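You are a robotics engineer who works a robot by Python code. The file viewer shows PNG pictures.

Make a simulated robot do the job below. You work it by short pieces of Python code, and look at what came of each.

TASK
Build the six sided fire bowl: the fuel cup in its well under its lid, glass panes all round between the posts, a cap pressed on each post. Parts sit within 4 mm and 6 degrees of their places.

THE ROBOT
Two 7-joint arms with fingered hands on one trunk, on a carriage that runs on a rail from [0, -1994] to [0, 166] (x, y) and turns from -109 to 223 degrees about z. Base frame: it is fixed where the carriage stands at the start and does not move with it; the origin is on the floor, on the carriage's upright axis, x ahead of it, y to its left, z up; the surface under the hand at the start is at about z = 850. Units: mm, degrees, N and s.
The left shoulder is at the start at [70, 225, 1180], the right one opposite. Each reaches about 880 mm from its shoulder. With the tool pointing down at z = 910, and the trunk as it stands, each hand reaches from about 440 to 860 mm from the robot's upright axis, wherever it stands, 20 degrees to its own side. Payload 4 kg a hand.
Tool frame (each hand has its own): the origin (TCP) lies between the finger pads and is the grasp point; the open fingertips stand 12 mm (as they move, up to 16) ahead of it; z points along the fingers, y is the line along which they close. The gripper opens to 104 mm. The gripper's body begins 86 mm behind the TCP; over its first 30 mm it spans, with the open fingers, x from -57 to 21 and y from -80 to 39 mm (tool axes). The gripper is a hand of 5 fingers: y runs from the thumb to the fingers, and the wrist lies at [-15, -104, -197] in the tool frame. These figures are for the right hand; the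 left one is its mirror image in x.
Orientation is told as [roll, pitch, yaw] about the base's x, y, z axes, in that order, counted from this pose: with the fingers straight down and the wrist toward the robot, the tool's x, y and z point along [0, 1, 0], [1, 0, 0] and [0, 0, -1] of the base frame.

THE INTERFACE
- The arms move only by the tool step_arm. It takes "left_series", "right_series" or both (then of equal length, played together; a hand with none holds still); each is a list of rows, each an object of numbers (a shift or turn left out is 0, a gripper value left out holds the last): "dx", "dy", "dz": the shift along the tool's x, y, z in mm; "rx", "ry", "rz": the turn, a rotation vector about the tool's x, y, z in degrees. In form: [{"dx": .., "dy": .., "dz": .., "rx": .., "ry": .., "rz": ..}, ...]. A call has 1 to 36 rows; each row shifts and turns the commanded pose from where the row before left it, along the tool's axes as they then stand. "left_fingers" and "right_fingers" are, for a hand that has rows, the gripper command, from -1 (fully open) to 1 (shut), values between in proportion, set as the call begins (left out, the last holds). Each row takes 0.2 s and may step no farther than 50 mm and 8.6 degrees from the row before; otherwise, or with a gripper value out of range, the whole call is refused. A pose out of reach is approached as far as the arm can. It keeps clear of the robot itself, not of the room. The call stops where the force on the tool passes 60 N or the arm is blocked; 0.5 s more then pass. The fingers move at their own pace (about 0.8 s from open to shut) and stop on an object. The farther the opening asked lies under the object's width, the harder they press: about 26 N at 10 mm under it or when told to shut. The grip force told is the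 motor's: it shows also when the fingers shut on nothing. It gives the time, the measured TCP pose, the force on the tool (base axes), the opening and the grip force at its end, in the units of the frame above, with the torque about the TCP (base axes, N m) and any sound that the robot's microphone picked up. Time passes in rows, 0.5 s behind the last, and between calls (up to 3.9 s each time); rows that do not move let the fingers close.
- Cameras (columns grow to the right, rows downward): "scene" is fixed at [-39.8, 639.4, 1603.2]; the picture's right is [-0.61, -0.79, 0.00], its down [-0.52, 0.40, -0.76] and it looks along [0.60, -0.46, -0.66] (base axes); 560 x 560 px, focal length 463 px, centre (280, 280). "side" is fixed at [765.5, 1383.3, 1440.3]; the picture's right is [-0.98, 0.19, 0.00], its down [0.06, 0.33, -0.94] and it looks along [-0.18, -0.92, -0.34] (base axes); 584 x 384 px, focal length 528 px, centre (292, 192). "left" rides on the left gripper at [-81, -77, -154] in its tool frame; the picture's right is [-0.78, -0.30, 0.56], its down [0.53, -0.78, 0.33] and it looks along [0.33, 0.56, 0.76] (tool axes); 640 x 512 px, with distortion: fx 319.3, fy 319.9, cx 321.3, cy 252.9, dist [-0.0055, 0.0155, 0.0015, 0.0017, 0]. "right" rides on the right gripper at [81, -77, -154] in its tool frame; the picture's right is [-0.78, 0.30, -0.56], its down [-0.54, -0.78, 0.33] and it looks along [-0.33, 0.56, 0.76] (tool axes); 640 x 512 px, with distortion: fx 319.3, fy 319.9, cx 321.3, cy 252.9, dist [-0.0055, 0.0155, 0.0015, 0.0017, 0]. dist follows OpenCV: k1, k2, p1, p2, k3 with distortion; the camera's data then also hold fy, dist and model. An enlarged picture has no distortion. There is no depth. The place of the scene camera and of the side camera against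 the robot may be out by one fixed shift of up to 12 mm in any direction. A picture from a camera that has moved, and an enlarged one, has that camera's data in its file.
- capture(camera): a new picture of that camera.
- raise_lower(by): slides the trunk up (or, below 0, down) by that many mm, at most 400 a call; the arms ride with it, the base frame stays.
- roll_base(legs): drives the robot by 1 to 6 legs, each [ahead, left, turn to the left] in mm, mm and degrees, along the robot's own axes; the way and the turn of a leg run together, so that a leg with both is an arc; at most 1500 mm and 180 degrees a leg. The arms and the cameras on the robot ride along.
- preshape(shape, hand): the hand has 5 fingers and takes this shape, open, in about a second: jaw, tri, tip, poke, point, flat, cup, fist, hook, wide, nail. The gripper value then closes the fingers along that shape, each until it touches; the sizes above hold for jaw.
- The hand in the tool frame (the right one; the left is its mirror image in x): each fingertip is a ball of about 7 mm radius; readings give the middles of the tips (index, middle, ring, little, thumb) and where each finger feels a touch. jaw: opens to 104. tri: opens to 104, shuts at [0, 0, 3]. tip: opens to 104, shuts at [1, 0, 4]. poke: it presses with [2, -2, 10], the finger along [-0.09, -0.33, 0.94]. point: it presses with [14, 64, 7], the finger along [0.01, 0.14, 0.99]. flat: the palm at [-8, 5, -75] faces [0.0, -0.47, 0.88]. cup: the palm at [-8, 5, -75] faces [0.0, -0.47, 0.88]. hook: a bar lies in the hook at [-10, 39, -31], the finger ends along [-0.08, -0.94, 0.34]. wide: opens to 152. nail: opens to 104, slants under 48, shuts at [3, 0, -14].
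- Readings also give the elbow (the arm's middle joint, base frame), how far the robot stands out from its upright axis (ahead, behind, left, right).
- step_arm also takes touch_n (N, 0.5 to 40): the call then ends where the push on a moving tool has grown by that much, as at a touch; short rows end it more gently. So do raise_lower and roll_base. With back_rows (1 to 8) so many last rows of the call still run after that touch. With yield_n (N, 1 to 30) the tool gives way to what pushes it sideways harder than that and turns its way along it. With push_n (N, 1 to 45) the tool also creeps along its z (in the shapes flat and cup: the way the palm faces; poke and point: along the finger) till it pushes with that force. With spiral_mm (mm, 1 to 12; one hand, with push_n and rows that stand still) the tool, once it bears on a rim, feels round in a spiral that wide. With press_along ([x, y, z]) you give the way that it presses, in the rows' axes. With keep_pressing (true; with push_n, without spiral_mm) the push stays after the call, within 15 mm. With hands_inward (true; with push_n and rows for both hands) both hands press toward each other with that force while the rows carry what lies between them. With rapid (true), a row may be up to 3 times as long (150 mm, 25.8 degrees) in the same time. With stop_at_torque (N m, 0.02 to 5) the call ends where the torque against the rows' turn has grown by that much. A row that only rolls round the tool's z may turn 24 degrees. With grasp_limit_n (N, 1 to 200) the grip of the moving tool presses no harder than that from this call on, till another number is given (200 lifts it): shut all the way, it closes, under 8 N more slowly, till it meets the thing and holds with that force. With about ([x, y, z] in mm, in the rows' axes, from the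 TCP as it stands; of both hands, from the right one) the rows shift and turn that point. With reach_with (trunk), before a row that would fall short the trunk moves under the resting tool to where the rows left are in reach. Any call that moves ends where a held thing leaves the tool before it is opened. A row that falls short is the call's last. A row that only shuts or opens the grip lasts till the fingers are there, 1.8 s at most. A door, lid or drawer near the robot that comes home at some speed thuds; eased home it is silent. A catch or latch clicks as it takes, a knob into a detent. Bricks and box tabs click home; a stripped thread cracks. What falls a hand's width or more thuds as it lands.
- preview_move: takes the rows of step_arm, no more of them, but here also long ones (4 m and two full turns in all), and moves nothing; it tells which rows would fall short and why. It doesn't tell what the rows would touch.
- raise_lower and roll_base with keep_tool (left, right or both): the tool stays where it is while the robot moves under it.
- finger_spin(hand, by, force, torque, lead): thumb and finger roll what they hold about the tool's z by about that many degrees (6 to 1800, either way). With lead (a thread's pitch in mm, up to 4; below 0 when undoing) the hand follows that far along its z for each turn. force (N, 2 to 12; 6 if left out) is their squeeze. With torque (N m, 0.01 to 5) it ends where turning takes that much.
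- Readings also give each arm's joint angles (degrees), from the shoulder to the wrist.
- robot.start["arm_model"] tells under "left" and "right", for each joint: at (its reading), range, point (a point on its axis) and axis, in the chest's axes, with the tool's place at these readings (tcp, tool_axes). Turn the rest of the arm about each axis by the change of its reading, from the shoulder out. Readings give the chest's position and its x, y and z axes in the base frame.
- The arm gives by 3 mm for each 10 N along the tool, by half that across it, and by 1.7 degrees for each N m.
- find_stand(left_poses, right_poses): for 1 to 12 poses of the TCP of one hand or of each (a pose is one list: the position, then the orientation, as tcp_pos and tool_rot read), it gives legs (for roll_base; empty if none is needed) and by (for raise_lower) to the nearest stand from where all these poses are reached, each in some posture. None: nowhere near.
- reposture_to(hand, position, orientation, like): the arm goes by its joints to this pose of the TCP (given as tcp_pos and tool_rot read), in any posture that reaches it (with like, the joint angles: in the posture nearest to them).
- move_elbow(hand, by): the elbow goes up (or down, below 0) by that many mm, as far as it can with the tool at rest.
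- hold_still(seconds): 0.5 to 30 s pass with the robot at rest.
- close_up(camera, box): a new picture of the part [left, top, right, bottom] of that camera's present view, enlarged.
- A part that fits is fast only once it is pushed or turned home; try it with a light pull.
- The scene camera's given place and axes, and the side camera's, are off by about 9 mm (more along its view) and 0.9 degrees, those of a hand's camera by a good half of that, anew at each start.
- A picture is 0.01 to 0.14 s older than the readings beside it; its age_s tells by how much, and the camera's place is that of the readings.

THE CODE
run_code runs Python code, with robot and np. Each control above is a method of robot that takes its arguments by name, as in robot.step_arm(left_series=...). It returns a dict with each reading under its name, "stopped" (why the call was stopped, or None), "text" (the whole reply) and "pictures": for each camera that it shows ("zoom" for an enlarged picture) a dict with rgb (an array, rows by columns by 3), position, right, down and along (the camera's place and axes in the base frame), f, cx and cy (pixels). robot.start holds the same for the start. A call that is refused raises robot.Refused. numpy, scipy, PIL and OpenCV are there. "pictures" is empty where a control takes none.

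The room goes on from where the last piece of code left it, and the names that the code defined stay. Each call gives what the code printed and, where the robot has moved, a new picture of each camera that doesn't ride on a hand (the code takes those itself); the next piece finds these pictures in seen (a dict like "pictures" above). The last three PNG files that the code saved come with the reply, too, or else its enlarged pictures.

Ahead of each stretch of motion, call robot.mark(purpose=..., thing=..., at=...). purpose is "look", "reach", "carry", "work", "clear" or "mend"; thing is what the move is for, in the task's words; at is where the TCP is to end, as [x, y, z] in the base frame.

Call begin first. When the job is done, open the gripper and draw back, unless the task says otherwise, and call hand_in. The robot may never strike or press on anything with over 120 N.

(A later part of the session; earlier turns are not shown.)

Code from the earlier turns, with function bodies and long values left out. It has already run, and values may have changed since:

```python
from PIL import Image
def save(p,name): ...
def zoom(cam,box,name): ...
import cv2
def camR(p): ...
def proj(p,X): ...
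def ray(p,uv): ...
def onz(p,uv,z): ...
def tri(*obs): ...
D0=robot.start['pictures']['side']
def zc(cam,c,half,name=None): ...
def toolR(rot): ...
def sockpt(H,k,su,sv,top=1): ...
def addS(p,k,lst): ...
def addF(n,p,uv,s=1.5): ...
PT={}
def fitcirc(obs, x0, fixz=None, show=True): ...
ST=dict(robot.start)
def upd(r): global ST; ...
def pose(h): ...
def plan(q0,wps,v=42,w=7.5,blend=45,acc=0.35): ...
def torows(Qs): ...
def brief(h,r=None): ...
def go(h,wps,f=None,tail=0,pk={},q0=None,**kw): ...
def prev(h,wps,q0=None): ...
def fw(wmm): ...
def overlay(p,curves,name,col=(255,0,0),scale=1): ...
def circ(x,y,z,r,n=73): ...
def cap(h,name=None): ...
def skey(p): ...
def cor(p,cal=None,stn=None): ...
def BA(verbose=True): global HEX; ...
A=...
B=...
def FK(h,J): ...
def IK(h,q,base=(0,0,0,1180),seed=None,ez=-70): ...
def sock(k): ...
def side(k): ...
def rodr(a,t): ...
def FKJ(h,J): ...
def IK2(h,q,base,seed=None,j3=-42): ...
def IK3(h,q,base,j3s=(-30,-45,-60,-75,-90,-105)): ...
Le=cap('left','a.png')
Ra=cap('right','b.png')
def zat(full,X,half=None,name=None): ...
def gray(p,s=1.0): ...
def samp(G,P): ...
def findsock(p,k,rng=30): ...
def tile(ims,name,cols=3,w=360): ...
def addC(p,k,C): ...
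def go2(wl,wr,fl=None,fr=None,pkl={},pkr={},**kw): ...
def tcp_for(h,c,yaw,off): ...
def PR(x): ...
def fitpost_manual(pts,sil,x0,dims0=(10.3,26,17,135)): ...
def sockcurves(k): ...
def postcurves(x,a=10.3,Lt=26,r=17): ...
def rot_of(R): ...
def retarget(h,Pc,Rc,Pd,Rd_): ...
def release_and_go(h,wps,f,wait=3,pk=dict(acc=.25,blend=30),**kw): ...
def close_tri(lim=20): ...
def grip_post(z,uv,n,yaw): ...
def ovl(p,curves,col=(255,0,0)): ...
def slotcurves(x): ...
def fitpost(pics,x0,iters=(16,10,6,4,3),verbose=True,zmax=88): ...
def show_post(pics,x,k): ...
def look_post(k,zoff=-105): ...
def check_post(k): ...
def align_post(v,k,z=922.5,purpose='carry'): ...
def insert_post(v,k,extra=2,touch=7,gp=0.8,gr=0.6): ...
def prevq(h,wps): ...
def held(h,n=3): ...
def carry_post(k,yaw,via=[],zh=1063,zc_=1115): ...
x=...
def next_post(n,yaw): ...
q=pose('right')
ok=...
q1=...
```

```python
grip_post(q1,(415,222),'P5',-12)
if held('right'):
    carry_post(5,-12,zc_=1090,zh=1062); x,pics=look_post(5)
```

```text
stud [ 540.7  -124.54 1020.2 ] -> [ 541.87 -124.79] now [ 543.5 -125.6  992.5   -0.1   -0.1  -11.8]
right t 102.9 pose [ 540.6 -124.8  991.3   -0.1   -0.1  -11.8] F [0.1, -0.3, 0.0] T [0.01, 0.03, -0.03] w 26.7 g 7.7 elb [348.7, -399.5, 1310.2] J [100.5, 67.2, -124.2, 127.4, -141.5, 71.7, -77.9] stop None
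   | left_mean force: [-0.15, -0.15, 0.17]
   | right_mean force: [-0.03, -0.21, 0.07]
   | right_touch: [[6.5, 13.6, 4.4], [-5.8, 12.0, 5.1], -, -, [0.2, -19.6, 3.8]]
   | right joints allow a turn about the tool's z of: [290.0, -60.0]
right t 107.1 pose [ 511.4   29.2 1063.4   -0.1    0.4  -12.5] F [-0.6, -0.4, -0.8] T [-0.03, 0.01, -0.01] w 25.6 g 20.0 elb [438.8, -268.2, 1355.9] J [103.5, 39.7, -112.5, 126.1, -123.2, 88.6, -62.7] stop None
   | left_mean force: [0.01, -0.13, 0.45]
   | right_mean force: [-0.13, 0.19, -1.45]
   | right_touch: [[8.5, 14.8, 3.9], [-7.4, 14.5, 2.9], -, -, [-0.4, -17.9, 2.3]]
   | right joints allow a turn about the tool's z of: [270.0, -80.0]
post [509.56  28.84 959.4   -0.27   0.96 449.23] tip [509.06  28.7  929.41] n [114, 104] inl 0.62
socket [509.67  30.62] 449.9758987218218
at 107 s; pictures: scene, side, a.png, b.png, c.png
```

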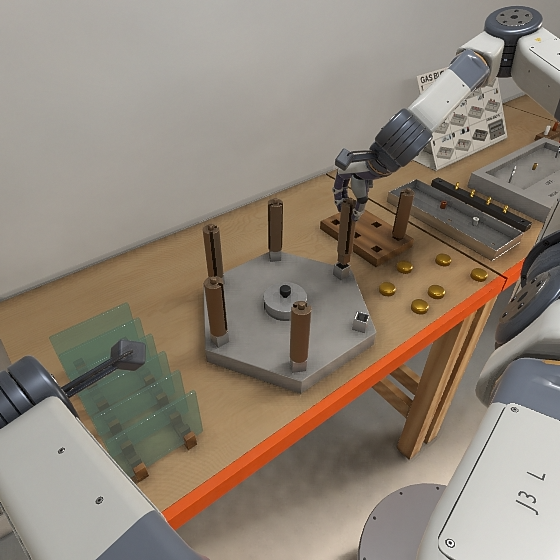

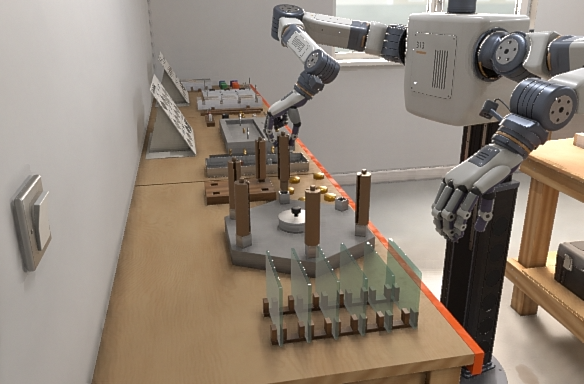

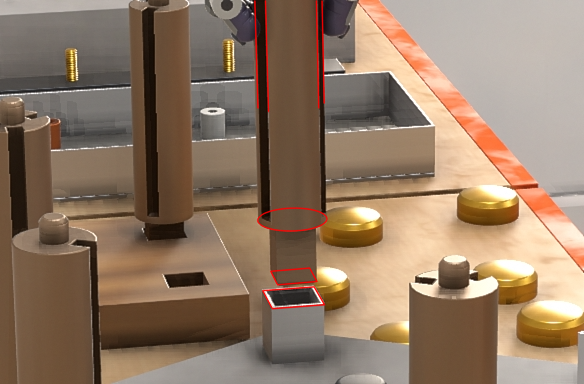

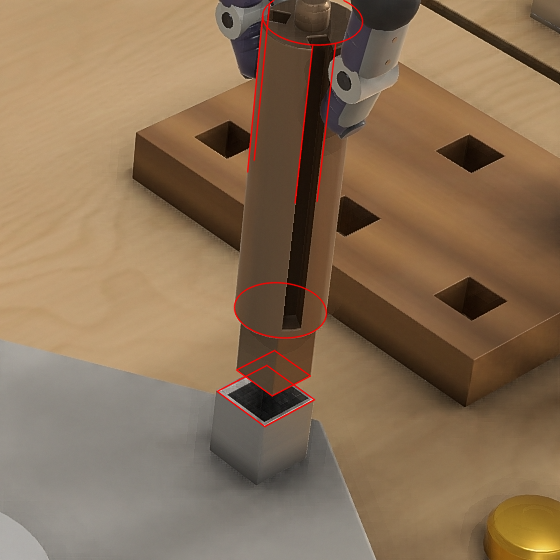

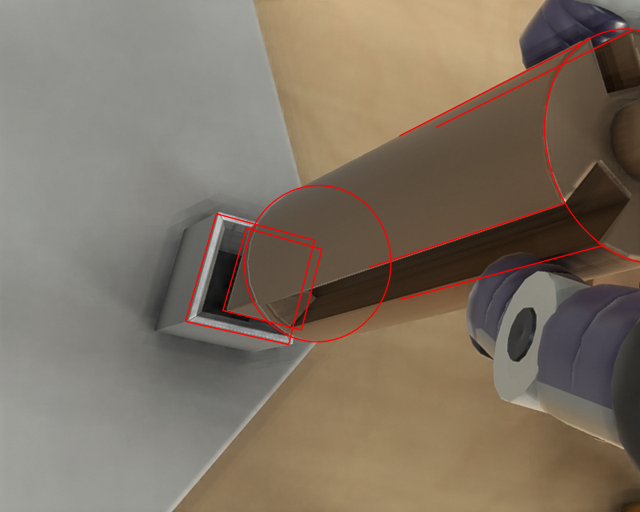

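```python
insert_post(x,5); check_post(5)
```

```text
to [ 510.54   30.36 1057.01    0.19   -0.13  -12.05] [ 510.54   30.36 1021.01    0.19   -0.13  -12.05]
right t 110.0 pose [ 510.4   31.8 1025.1    0.3   -0.5  -11.9] F [0.2, -0.4, 0.8] T [-0.01, 0.01, -0.01] w 25.3 g 19.7 elb [444.5, -257.3, 1334.2] J [98.8, 38.3, -115.3, 125.1, -129.9, 87.0, -59.7] stop stopped in row 11 (right hand): the force on the tool changed by as much as was asked; the commanded pose now lies on the row's line, as far along as the tool got
   | right_touch: [[6.8, 15.3, 3.6], [-7.4, 14.0, 4.3], -, -, [0.2, -18.2, 2.2]]
   | right joints allow a turn about the tool's z of: [270.0, -70.0]
   | stopped in row 11 (right hand): the force on the tool changed by as much as was asked; the commanded pose now lies on the row's line, as far along as the tool got
expected z 1023.0109207811657
at 110 s; pictures: scene, side, a.png
```

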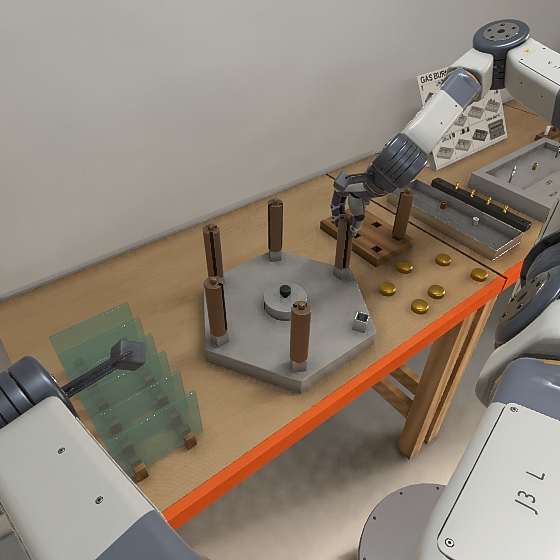

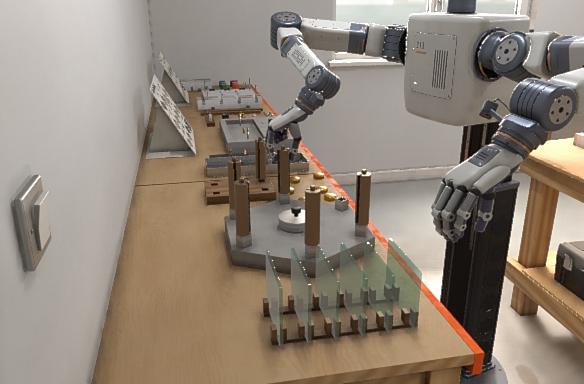

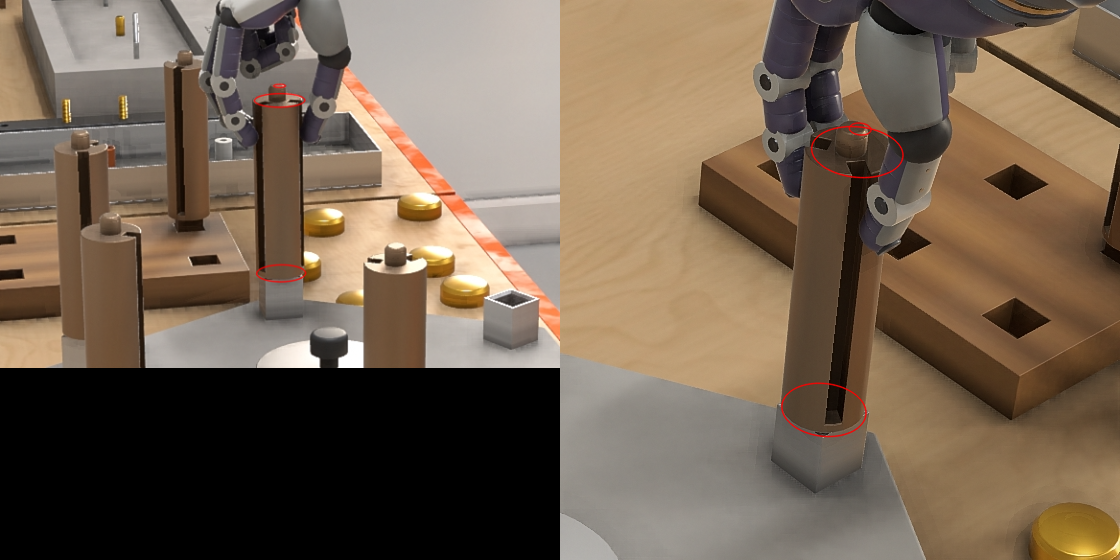

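```python
q=pose('right')
ok=prevq('right',[[q[0],q[1],1110,0,0,q[5]],[540,-204,1100,0,0,-6],[540,-204,993,0,0,-6],[540,-204,1095,0,0,-6],[*sock(4),1095,0,0,24],[*sock(4),1025,0,0,24],[*sock(4),1110,0,0,24]])
if ok: q1=next_post('P6',-6)
```

```text
['right hand would fall short: row 5, 6 (row 5: joint 4 at its end (1 is at the shoulder); short by 205.0 mm and 17.0 degrees; another posture of the arm reaches the last pose; with reach_with the robot looks for a place from which the rows are in reach)']
at 110 s; pictures: scene, side
```

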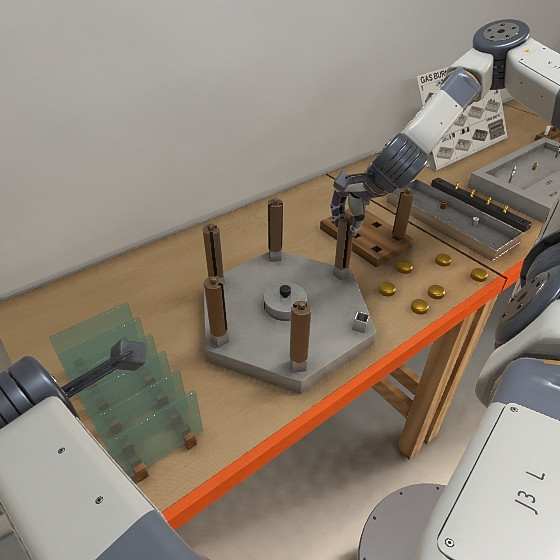

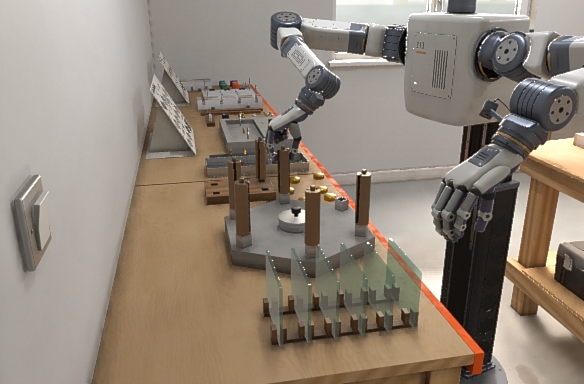

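```python
for y in (-60,-54,-16):
    print(y); prevq('right',[[q[0],q[1],1110,0,0,q[5]],[540,-204,1100,0,0,y],[540,-204,993,0,0,y],[540,-204,1095,0,0,y],[*sock(4),1095,0,0,y+30],[*sock(4),1025,0,0,y+30],[*sock(4),1110,0,0,y+30]])
```

```text
-60
['every row is in reach']
-54
['every row is in reach']
-16
['right hand would fall short: row 5 (row 5: joint 4 at its end (1 is at the shoulder); short by 203.0 mm and 17.0 degrees; another posture of the arm reaches the last pose; with reach_with the robot looks for a place from which the rows are in reach)']
at 110 s; pictures: scene, side
```

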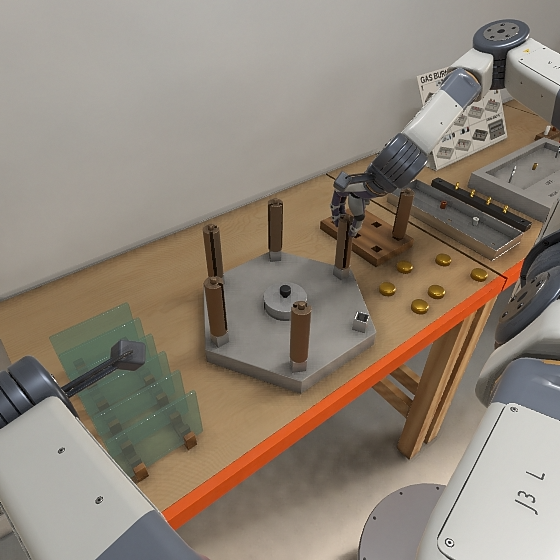

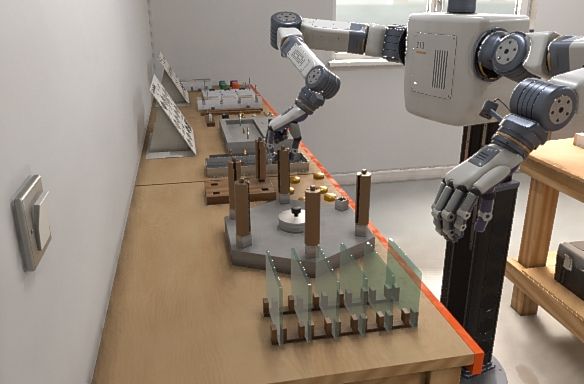

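```python
q1=next_post('P6',-58)
```

```text
right t 115.2 pose [ 543.1 -205.1  992.2    0.1    0.   -57.8] F [0.0, 0.0, -0.5] T [0.02, 0.03, 0.02] w 60.8 g 0.1 elb [352.7, -394.5, 1311.6] J [99.4, 66.1, -122.0, 120.3, -127.3, 92.4, -47.2] stop None
   | right joints allow a turn about the tool's z of: [250.0, -90.0]
target [ 540.99 -205.13] stud predicted [[413.31 223.47]]
at 115 s; pictures: scene, side, b.png
```

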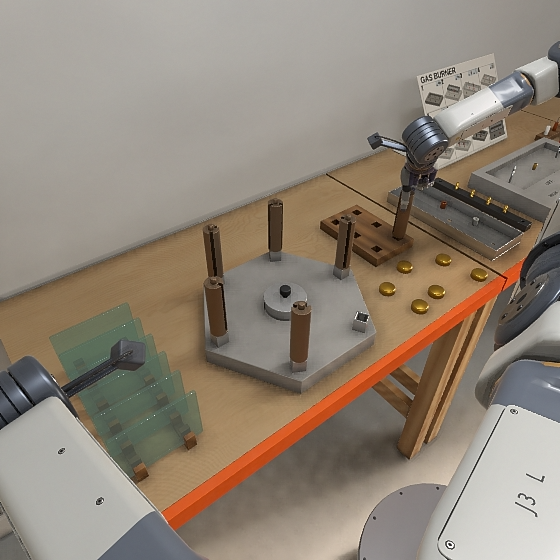

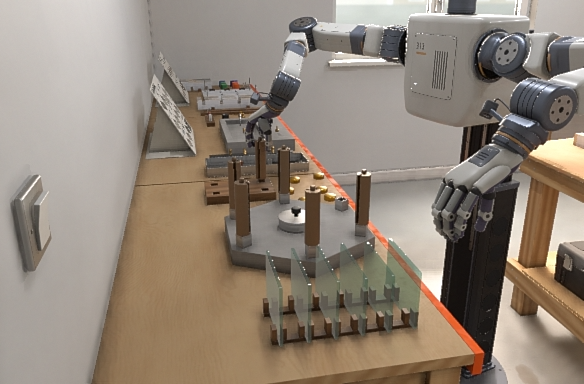

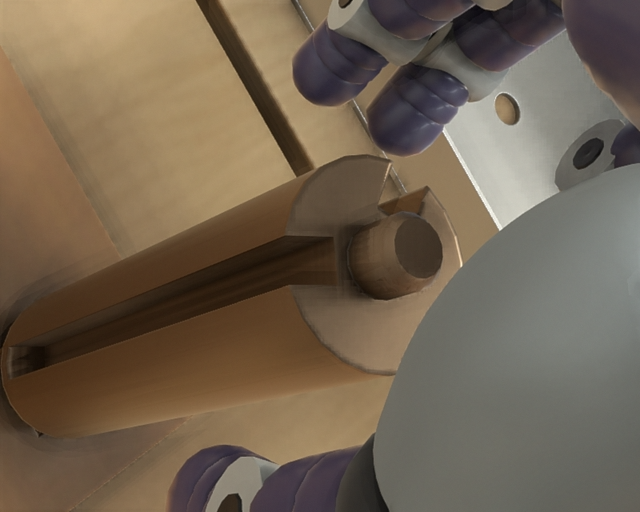

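```python
grip_post(q1,(418,248),'P6',-58)
q=pose('right')
if held('right') and prevq('right',[[q[0],q[1],1095,0,0,-58],[*sock(4),1095,0,0,-28],[*sock(4),1025,0,0,-28]]):
    carry_post(4,-28,zc_=1095,zh=1062); x,pics=look_post(4)
```

```text
stud [ 537.05 -202.51 1020.2 ] -> [ 537.69 -203.53] now [ 543.1 -205.1  992.2    0.1    0.   -57.8]
right t 116.7 pose [ 537.9 -203.6  992.4    0.1   -0.1  -58. ] F [1.0, 0.3, 1.3] T [0.02, -0.01, -0.01] w 28.2 g 1.1 elb [354.3, -394.2, 1310.1] J [99.3, 66.1, -121.9, 121.0, -127.4, 92.8, -46.6] stop None
   | left_mean force: [-0.08, -0.25, 0.03]
   | right_mean force: [0.07, -0.02, -0.19]
   | right_touch: [[7.3, 13.3, 4.5], [-5.7, 13.1, 3.5], -, -, [1.3, -18.7, 3.4]]
   | right joints allow a turn about the tool's z of: [250.0, -90.0]
['every row is in reach']
right t 121.8 pose [ 366.   114.6 1062.3   -0.1    0.4  -28.2] F [0.8, 1.0, -2.1] T [-0.01, -0.02, 0.03] w 23.0 g 20.4 elb [439.2, -75.0, 1410.6] J [110.7, 6.1, -112.8, 128.0, -96.9, 96.4, -18.0] stop None
   | left_mean force: [0.03, -0.26, 0.0]
   | right_mean force: [0.73, -0.02, -2.09]
   | right_touch: [[7.6, 14.3, 4.6], [-6.7, 13.1, 4.3], -, -, [0.9, -18.7, 3.1]]
   | right joints allow a turn about the tool's z of: [230.0, -120.0]
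post [364.95 115.09 957.     0.05   0.75 388.99] tip [364.56 115.12 927.  ] n [114, 103] inl 0.8
socket [366.54 113.34] 389.9758987218218
at 122 s; pictures: scene, side, a.png, b.png, c.png
```

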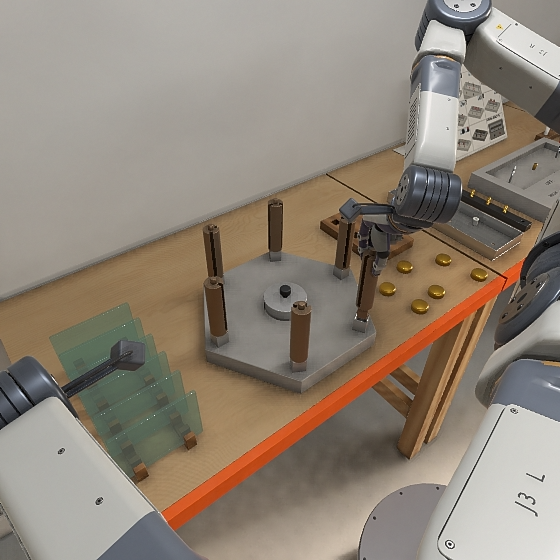

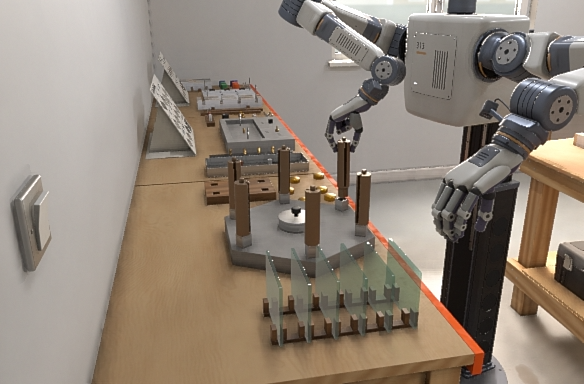

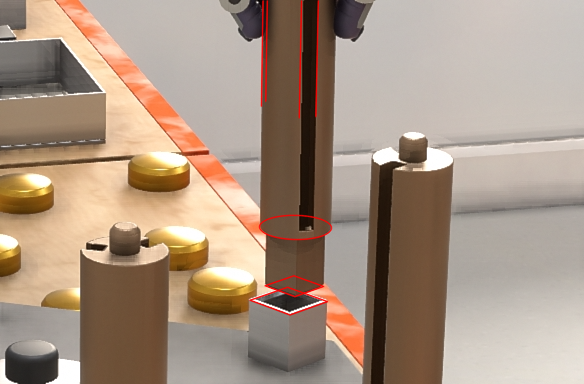

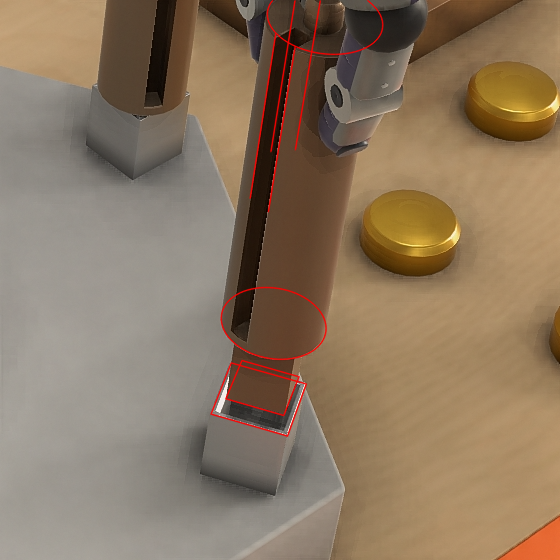

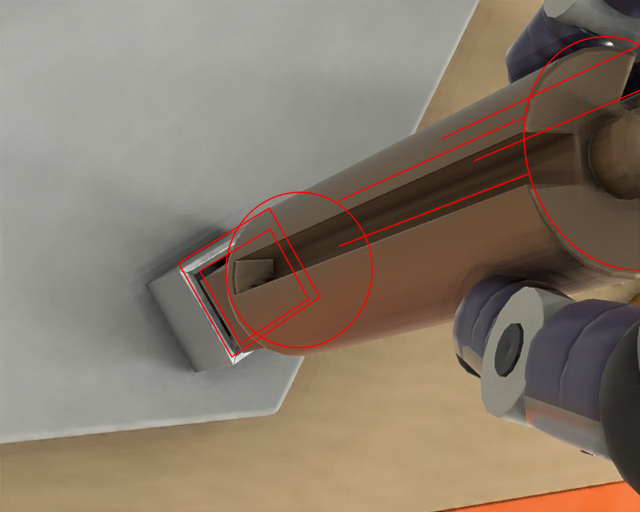

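```python
insert_post(x,4); check_post(4)
Lf=cap('left','b.png')
g3=zc('scene',(150,440),70,'c.png')
```

```text
to [ 366.52  113.25 1058.31    0.09   -0.01  -27.61] [ 366.52  113.25 1022.31    0.09   -0.01  -27.61]
right t 124.5 pose [ 368.7  112.5 1028.     0.1   -0.2  -27.8] F [-0.5, 0.1, -3.4] T [0.0, 0.04, -0.02] w 22.9 g 19.9 elb [445.4, -64.9, 1388.4] J [106.9, 4.4, -117.3, 127.0, -102.5, 94.9, -15.7] stop stopped in row 11 (right hand): the force on the tool changed by as much as was asked; the commanded pose now lies on the row's line, as far along as the tool got
   | right_touch: [[7.0, 14.8, 3.8], [-5.8, 13.6, 3.9], -, -, [1.2, -17.7, 3.6]]
   | right joints allow a turn about the tool's z of: [230.0, -120.0]
   | stopped in row 11 (right hand): the force on the tool changed by as much as was asked; the commanded pose now lies on the row's line, as far along as the tool got
expected z 1024.3069311451172
at 124 s; pictures: scene, side, a.png, b.png, c.png
```

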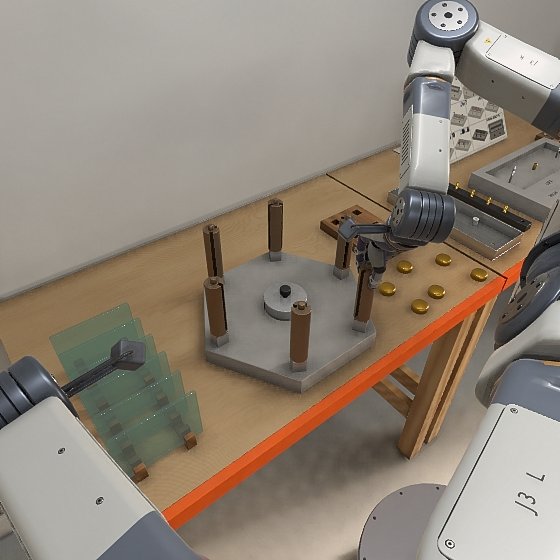

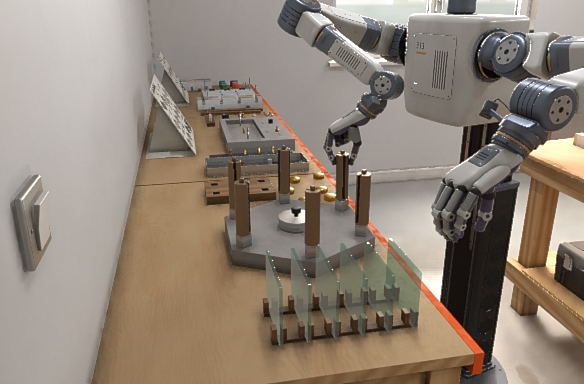

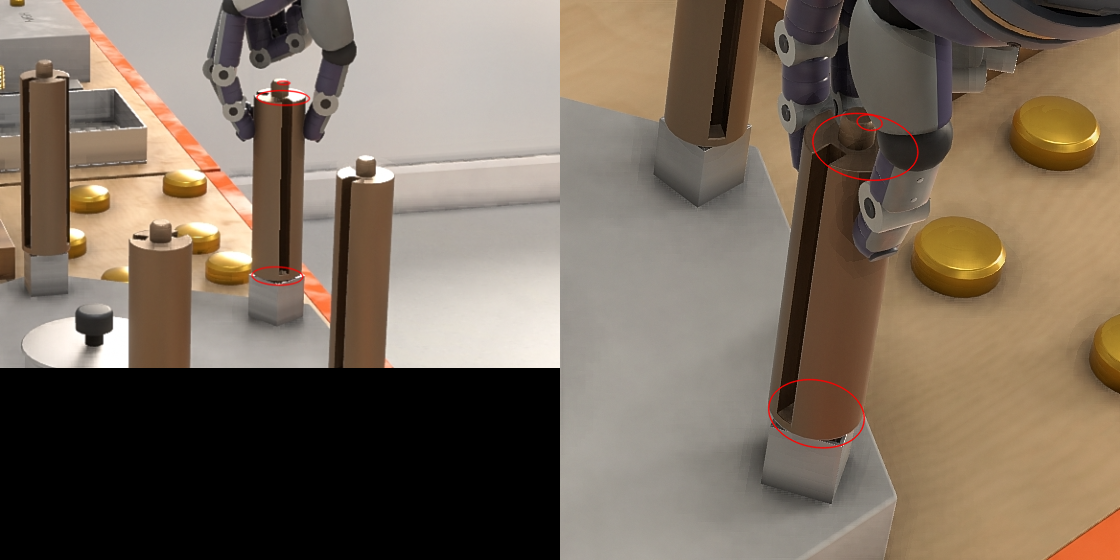

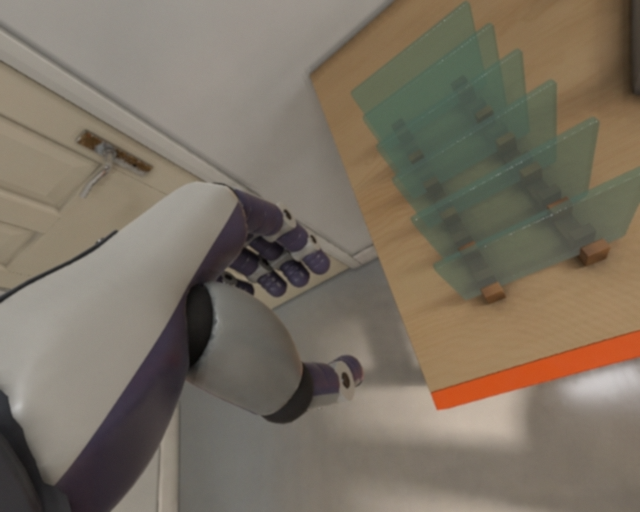

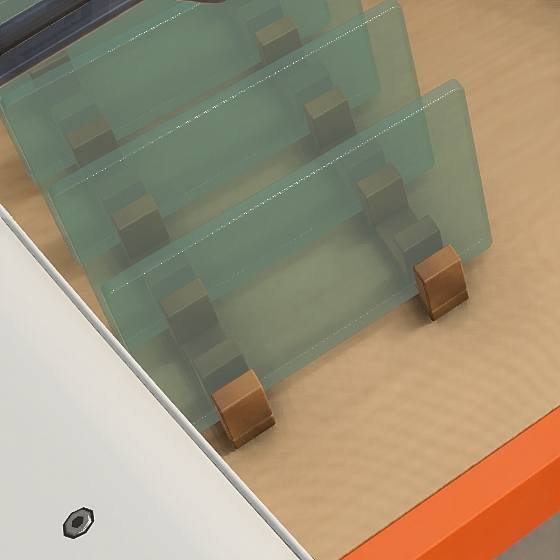

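```python
q=pose('right'); robot.mark(purpose='work',thing='post',at=[367.5,112.6,1024])
r=go('right',[[q[0]-1.5,q[1],q[2]-5.5,q[3],q[4],q[5],2]],touch_n=12); check_post(4)
```

```text
right t 125.4 pose [ 367.   111.6 1025.9    0.2   -0.3  -27.8] F [0.1, -0.7, 3.2] T [0.02, 0.04, 0.03] w 23.0 g 20.7 elb [446.8, -63.6, 1385.2] J [106.6, 4.2, -117.6, 127.2, -102.9, 95.0, -15.1] stop None
   | right_touch: [[6.6, 15.7, 4.3], [-6.4, 13.0, 3.3], -, -, [1.1, -18.8, 3.4]]
   | right joints allow a turn about the tool's z of: [220.0, -120.0]
at 125 s; pictures: scene, side, a.png
```

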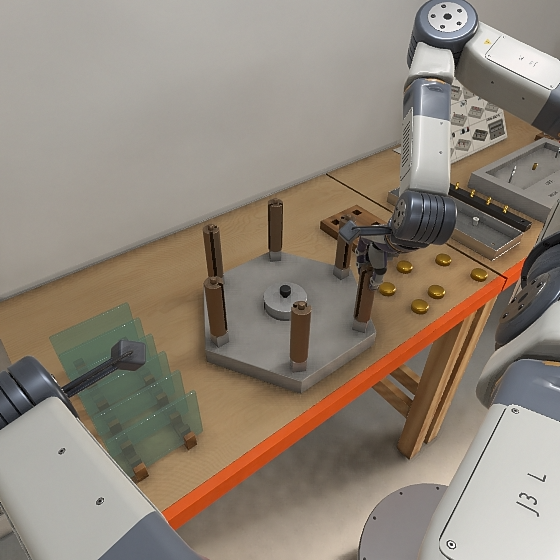

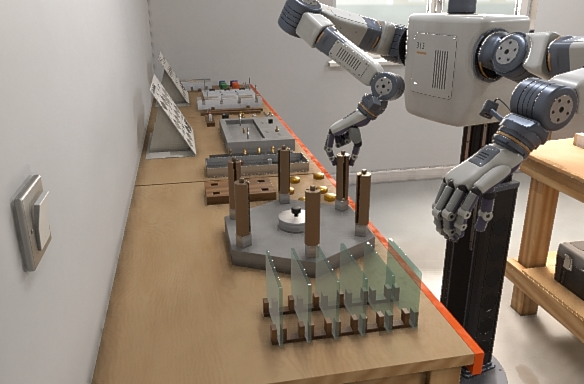

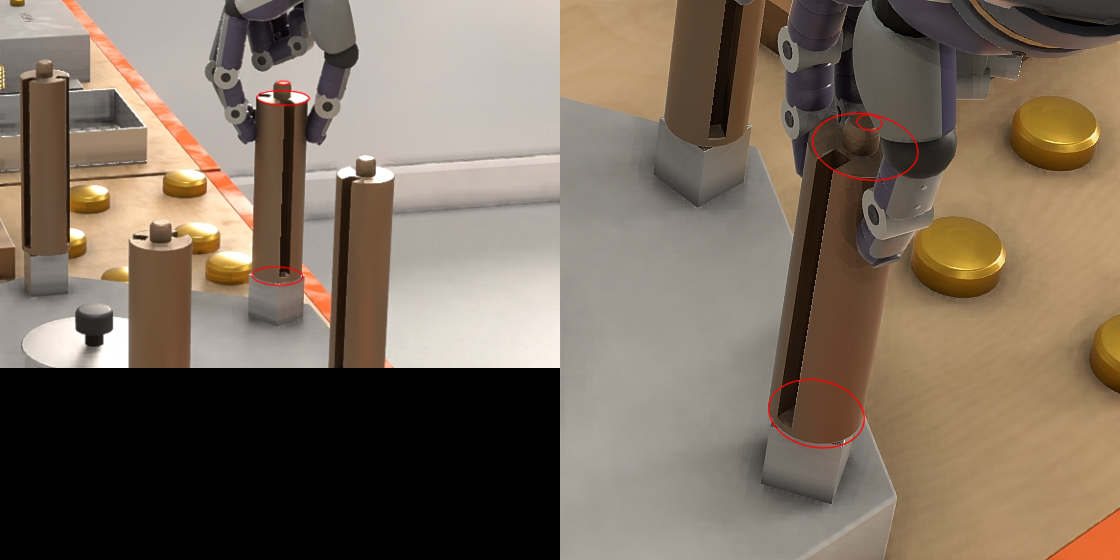

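```python
def handcam(h,q):
    p0=Ra if h=='right' else Le; q0=np.array([602.,-112.4,1214.7,0.1,0,15.1]) if h=='right' else np.array([442.1,371.3,1053.9,0,-0.1,5.1])
    D=toolR(q[3:6])@toolR(q0[3:]).T; p=dict(p0); p['position']=np.array(q[:3])+D@(p0['position']-q0[:3])
    for k in('right','down','along'): p[k]=D@np.asarray(p0[k])
    return p
tops=np.array([[*sock(k),1044] for k in range(6)]); base=(0,56,15,1301)
for q in ([500,-200,1200,0,-25,35],[500,-220,1180,15,-25,30],[520,-200,1200,20,-20,30],[480,-220,1220,25,-20,20]):
    p=handcam('right',q); print(q,p['position'].round(),proj(p,tops).round().tolist())
    J,mg,el=IK3('right',q,base); print('   ',J.round(),round(mg),el.round())
for (a,ua),(b,ub) in zip(A,B): pass
g3=zc('scene',(125,385),90); g4=zc('left',(500,150),160,'b.png')
```

```text
[500, -200, 1200, 0, -25, 35] [ 343. -209. 1306.] [[168.0, 163.0], [111.0, 86.0], [-65.0, -6.0], [-461.0, -106.0], [-303.0, 106.0], [82.0, 209.0]]
    [  19.  138.  -45.  134. -108.  -17. -142.] 9 [ 125. -389. 1536.]
[500, -220, 1180, 15, -25, 30] [ 358. -255. 1301.] [[183.0, 183.0], [127.0, 128.0], [-16.0, 87.0], [-231.0, 89.0], [-165.0, 199.0], [108.0, 232.0]]
    [ 114.  117. -105.  126.  -70.   42. -192.] -20 [  90. -476. 1240.]
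[520, -200, 1200, 20, -20, 30] [ 394. -243. 1335.] [[197.0, 199.0], [143.0, 145.0], [12.0, 121.0], [-160.0, 154.0], [-113.0, 256.0], [123.0, 263.0]]
    [ 118.  108. -105.  120.  -68.   48. -185.] -13 [ 140. -481. 1256.]
[480, -220, 1220, 25, -20, 20] [ 353. -255. 1357.] [[184.0, 210.0], [120.0, 166.0], [-12.0, 161.0], [-163.0, 216.0], [-82.0, 302.0], [130.0, 278.0]]
    [ 129.  119. -105.  127.  -74.   57. -172.] 0 [  97. -469. 1205.]
at 125 s; pictures: b.png
```

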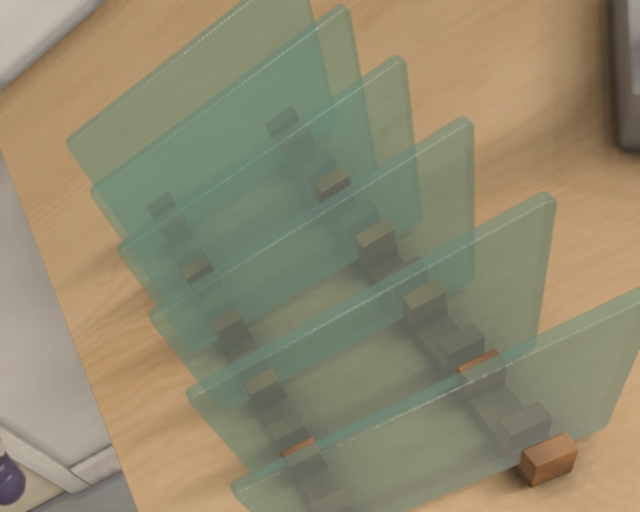

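```python
import itertools
res=[]
for x_,y_,z_,ro,pi,ya in itertools.product((480,560,640),(-200,-140),(1180,1260),(15,30,40),(-20,-10,0,10),(0,15,30,45)):
    q=[x_,y_,z_,ro,pi,ya]; p=handcam('right',q)
    if p['position'][1]>-170: continue
    u=proj(p,tops); ok=(u[:,0]>15)&(u[:,0]<625)&(u[:,1]>15)&(u[:,1]<497)&((u[:,0]<280)|(u[:,1]<180))
    if ok.sum()>=5: res.append((ok.sum(),q))
print(len(res)); out=[]
for n,q in res:
    J,mg,el=IK3('right',q,base,j3s=(-100,-120,-135)); out.append((int(n),round(mg),q,J.round().tolist()))
out=[o for o in out if o[1]>=8]; out.sort(key=lambda o:(-o[0],abs(o[2][3])+abs(o[2][4])-0.3*o[1]))
for o in out[:12]: print(o)
```

```text
159
(6, 11, [480, -140, 1180, 30, 0, 30], [150.0, 101.0, -135.0, 122.0, -72.0, 65.0, -161.0])
(6, 8, [480, -200, 1260, 30, 0, 30], [150.0, 100.0, -120.0, 113.0, -64.0, 80.0, -164.0])
(6, 25, [480, -140, 1260, 40, 0, 15], [124.0, 101.0, -100.0, 124.0, -68.0, 62.0, -141.0])
(6, 21, [480, -200, 1260, 40, 0, 15], [127.0, 106.0, -100.0, 118.0, -64.0, 70.0, -151.0])
(6, 12, [480, -200, 1260, 30, 10, 30], [147.0, 93.0, -120.0, 109.0, -61.0, 85.0, -160.0])
(6, 11, [480, -140, 1260, 30, -10, 30], [147.0, 101.0, -120.0, 123.0, -67.0, 65.0, -161.0])
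(6, 30, [480, -140, 1260, 40, 10, 15], [124.0, 95.0, -100.0, 119.0, -65.0, 70.0, -136.0])
(6, 28, [560, -140, 1260, 40, 10, 15], [118.0, 84.0, -100.0, 104.0, -63.0, 66.0, -144.0])
(6, 27, [480, -200, 1260, 40, 10, 15], [127.0, 100.0, -100.0, 113.0, -63.0, 77.0, -145.0])
(6, 22, [480, -140, 1260, 40, 10, 0], [128.0, 99.0, -100.0, 127.0, -77.0, 70.0, -116.0])
(6, 20, [480, -140, 1260, 40, -10, 15], [123.0, 106.0, -100.0, 129.0, -71.0, 53.0, -147.0])
(6, 17, [480, -140, 1260, 40, 10, 30], [141.0, 90.0, -120.0, 111.0, -55.0, 74.0, -155.0])
at 125 s; pictures: none, as the robot has not moved
```

```python
g3o=dict(g3)
PANE=[]
for (a,ua),(b,ub) in zip(A,B):
    X,e=tri((cor(a[0]),a[1]),(cor(g3),ua)); Y,e2=tri((cor(b[0]),b[1]),(cor(g3),ub)); PANE.append((X+Y)/2)
PANE=np.array(PANE); print(PANE)
q=pose('right'); PARK=[500,-210,1240,33,5,15]
wr=[[q[0],q[1],1120,0,0,q[5],25],PARK]; gl=[PANE[0][0]+0.5,PANE[0][1]-4]
wl=[[*gl,1065,0,0,0],[*gl,1005,0,0,0,16]]
ok=prevq('right',wr) and prevq('left',wl+[[*gl,952,0,0,0],[*gl,1175,0,0,0],[653,192,1175,0,0,0],[653,192,1015,0,0,0]])
if ok:
    robot.mark(purpose='reach',thing='glass pane',at=[float(gl[0]),float(gl[1]),953])
    a=torows(plan(pose('left'),wl,acc=.25,blend=30)); b=[{'dx':0}]*3+torows(plan(pose('right'),wr,acc=.25,blend=30)); n=max(len(a),len(b))
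    a=[{'dx':0}]*max(0,n-len(a)-1)+a; a+=[{'dx':0}]*(n-len(a)); b+=[{'dx':0}]*(n-len(b))
    r=upd(robot.step_arm(left_series=a,right_series=b,left_fingers=fw(32),right_fingers=fw(62))); brief('left',r); brief('right',r); print(ST['left_fingertips'])
    Lg=cap('left','a.png'); Rp=cap('right','b.png'); d1=zat(D0,[629,557,990],70,'c.png')
```

```text
[[630.1  556.16 974.5 ]
 [579.17 556.22 975.21]
 [529.53 556.3  974.79]
 [479.54 556.15 974.33]
 [429.39 556.36 974.58]
 [380.14 556.63 974.86]]
['right hand would fall short: row 2 (row 2: joint 4 at its end (1 is at the shoulder); short by 276.0 mm and 39.0 degrees; another posture of the arm reaches the last pose; with reach_with the robot looks for a place from which the rows are in reach)']
at 125 s; pictures: scene, side
```

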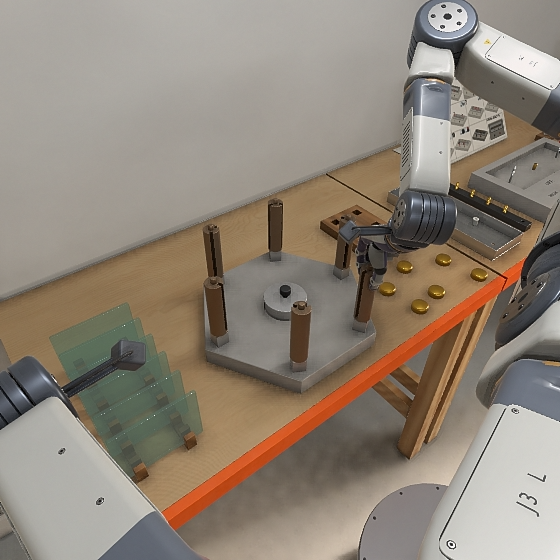

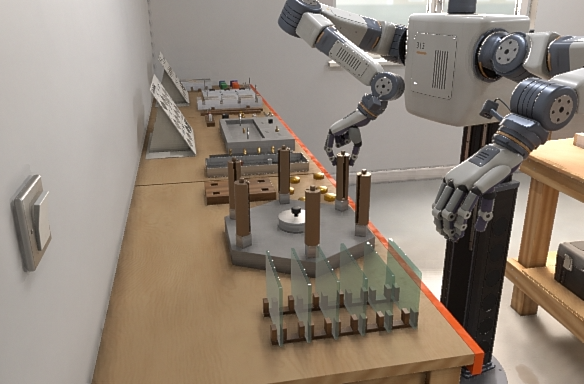

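```python
wr=[[q[0]+3,q[1],1130,0,0,q[5],25],[520,0,1190,8,2,-12],[520,-210,1240,33,5,15]]
ok=prevq('right',wr) and prevq('left',wl+[[*gl,952,0,0,0],[*gl,1175,0,0,0],[653,192,1175,0,0,0],[653,192,1015,0,0,0]])
if ok:
    robot.mark(purpose='reach',thing='glass pane',at=[float(gl[0]),float(gl[1]),953])
    a=torows(plan(pose('left'),wl,acc=.25,blend=30)); b=[{'dx':0}]*3+torows(plan(pose('right'),wr,acc=.25,blend=50)); n=max(len(a),len(b))
    a=[{'dx':0}]*max(0,n-len(a)-1)+a; a+=[{'dx':0}]*(n-len(a)); b+=[{'dx':0}]*(n-len(b))
    r=upd(robot.step_arm(left_series=a,right_series=b,left_fingers=fw(32),right_fingers=fw(62))); brief('left',r); brief('right',r); print(ST['left_fingertips'])
    Lg=cap('left','a.png'); Rp=cap('right','b.png'); d1=zat(D0,[629,557,990],70,'c.png')
```

```text
['every row is in reach']
['every row is in reach']
left t 131.1 pose [ 631.2  554.3 1004.3    0.    -0.1    0.1] F [0.6, 0.0, 0.2] T [-0.03, 0.04, 0.01] w 32.3 g 0.1 elb [211.4, 525.7, 1156.3] J [57.7, 32.8, -38.7, 59.5, 53.2, -63.6, -5.0] stop None
   | left joints allow a turn about the tool's z of: [40.0, -100.0]
   | right joints allow a turn about the tool's z of: [140.0, -10.0]
right t 131.1 pose [ 523.9 -207.4 1238.6   33.1    5.2   15.2] F [0.7, 0.1, 0.0] T [-0.01, -0.01, 0.01] w 62.6 g 0.1 elb [200.7, -477.3, 1280.9] J [124.0, 96.8, -101.8, 109.7, -68.0, 71.8, -152.8] stop None
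   | left joints allow a turn about the tool's z of: [40.0, -100.0]
   | right joints allow a turn about the tool's z of: [140.0, -10.0]
[[-6.3, 23.8, 3.8], [10.8, 23.7, 4.0], [27.0, 23.8, -0.2], [42.4, 26.1, -11.8], [0.2, -23.7, 3.7]]
at 131 s; pictures: scene, side, a.png, b.png, c.png
```

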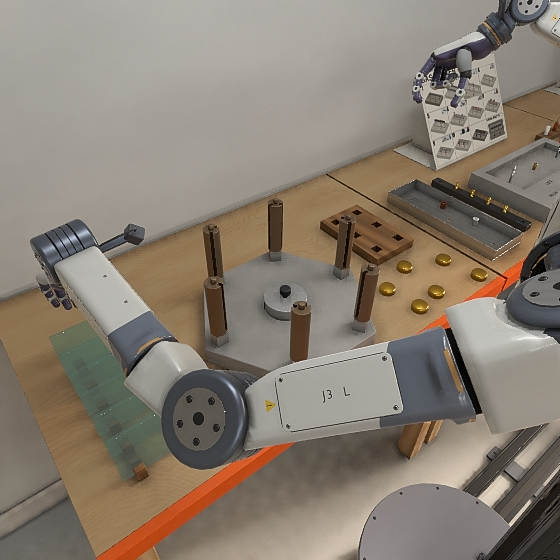

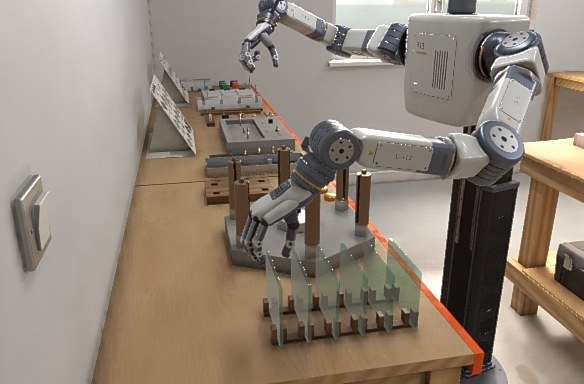

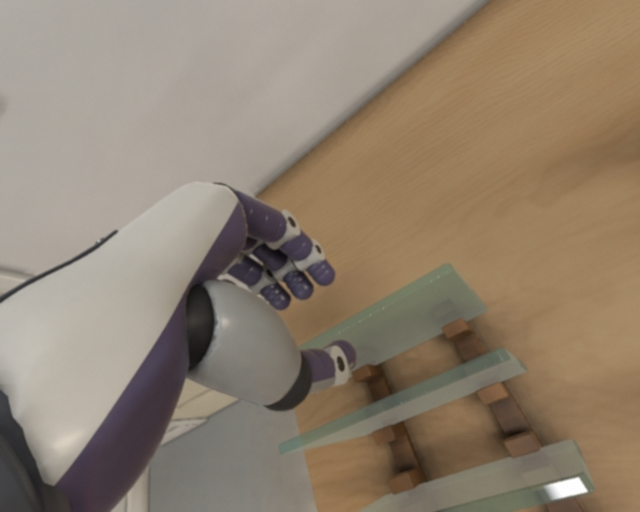

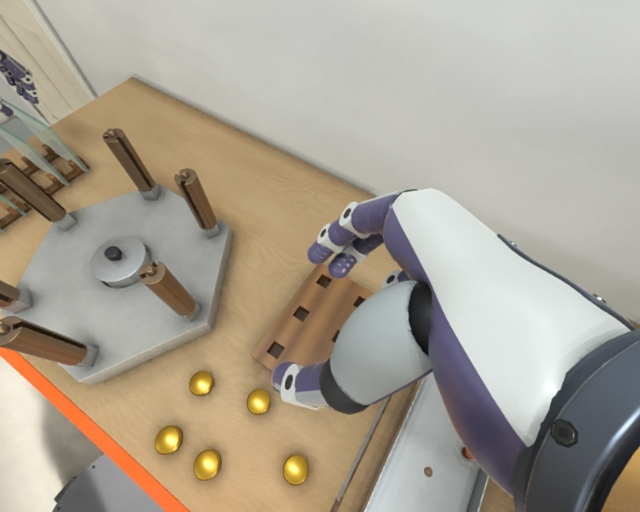

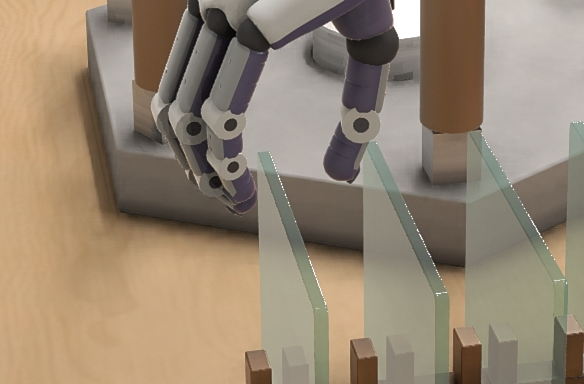

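```python
g4=zc('left',(430,330),110); 
def panecurves(c,yaw=0,Lp=148,Hp=117,T=5.5,R=None):
    R=rodr([0,0,1],np.radians(yaw)) if R is None else R; out=[]
    for s in(-1,1): out.append(np.array(c)+np.array([[s*T/2,a*Lp/2,b*Hp] for a,b in((1,0),(-1,0),(-1,1),(1,1),(1,0))])@R.T)
    return out
cs=sum([panecurves([p[0],p[1],857.5]) for p in PANE[:3]],[])
Image.fromarray(ovl(g4,cs)).save('a.png'); save(g4,'b.png'); d1=zc('side',(285,300),72); Image.fromarray(cv2.resize(ovl(d1,cs),None,fx=1.5,fy=1.5)).save('c.png')
```

```text
at 131 s; pictures: a.png, b.png, c.png
```

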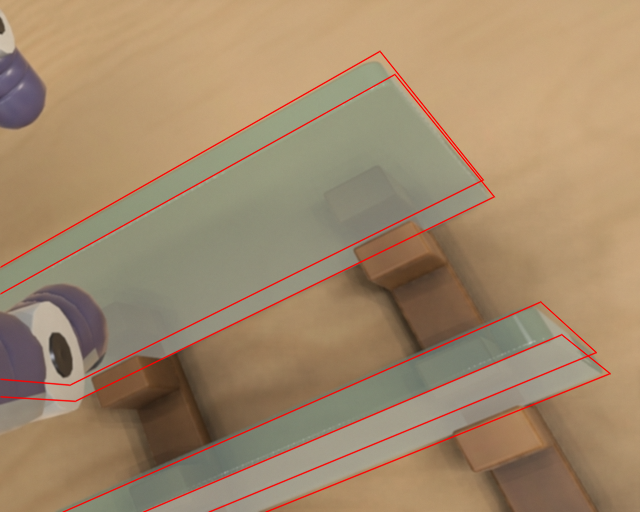

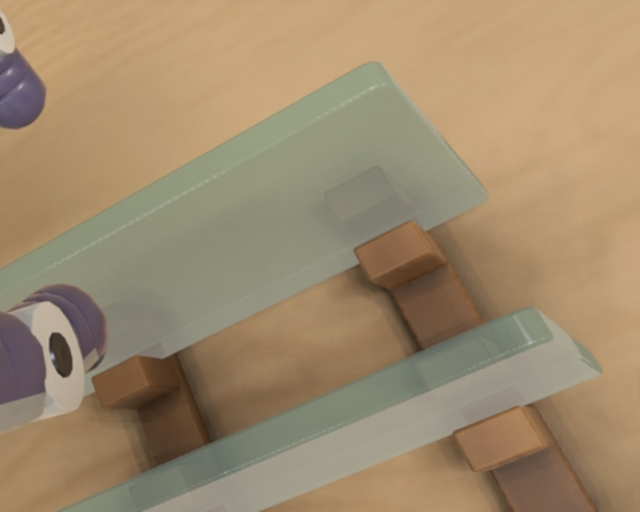

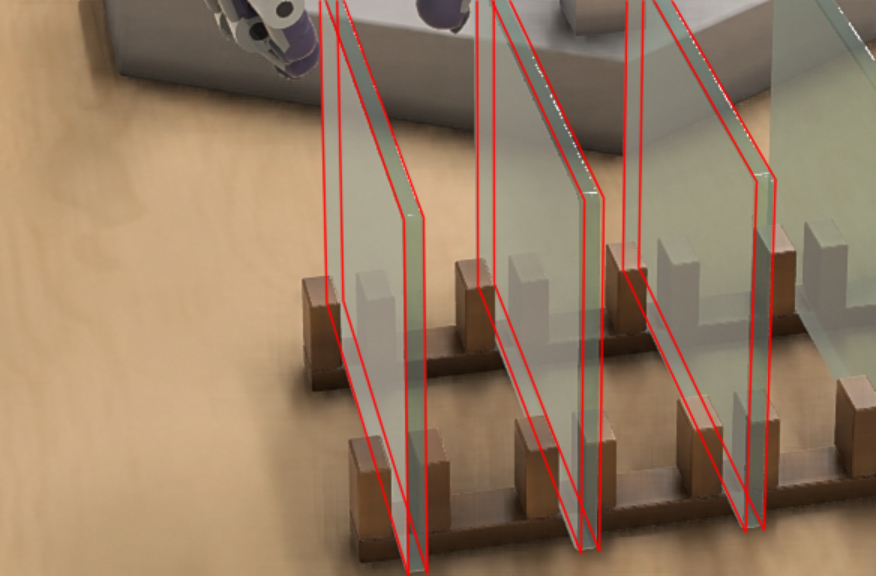

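```python
robot.mark(purpose='reach',thing='glass pane',at=[630.3,552.3,953])
r=go('left',[[630.3,552.5,985,0,0,0,14],[630.3,552.5,953,0,0,0,14]],pk=dict(acc=.25))
r=upd(robot.step_arm(left_series=[{'dx':0}]*5,left_fingers=1,grasp_limit_n=24)); brief('left',r); print(ST['left_fingertips'])
Lh=cap('left'); g4=zc('left',(400,290),130); Image.fromarray(ovl(g4,cs)).save('a.png'); d1=zc('side',(280,285),72); Image.fromarray(cv2.resize(ovl(d1,cs[:2]),None,fx=1.5,fy=1.5)).save('c.png')
```

```text
left t 132.4 pose [631.7 552.1 953.8   0.   -0.1   0.1] F [-0.3, 0.7, -0.6] T [-0.01, -0.02, 0.01] w 32.3 g 0.0 elb [209.9, 515.6, 1138.6] J [54.5, 30.8, -38.8, 55.5, 52.5, -58.1, -7.1] stop None
   | left joints allow a turn about the tool's z of: [30.0, -100.0]
left t 135.1 pose [630.8 550.  954.4   0.1   0.   -0.4] F [-1.7, -1.0, -0.2] T [-0.05, 0.04, -0.27] w 0.0 g 24.2 elb [212.9, 513.9, 1136.9] J [54.5, 30.8, -38.9, 55.4, 52.9, -58.2, -7.9] stop None
   | left_mean force: [-0.58, -0.02, 0.23]
   | left_touch: [[-0.8, 3.5, 3.8], [9.8, 3.4, 3.0], [27.8, 1.0, 0.3], [42.8, 0.8, -12.2], [0.8, -3.8, 3.3]]
   | right_mean force: [-0.05, 0.05, -0.2]
   | left joints allow a turn about the tool's z of: [30.0, -100.0]
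[[-2.1, 7.5, 4.5], [10.9, 6.7, 3.1], [27.9, 7.0, 1.2], [43.2, 6.3, -12.0], [0.1, -8.0, 3.6]]
at 135 s; pictures: scene, side, a.png, c.png
```

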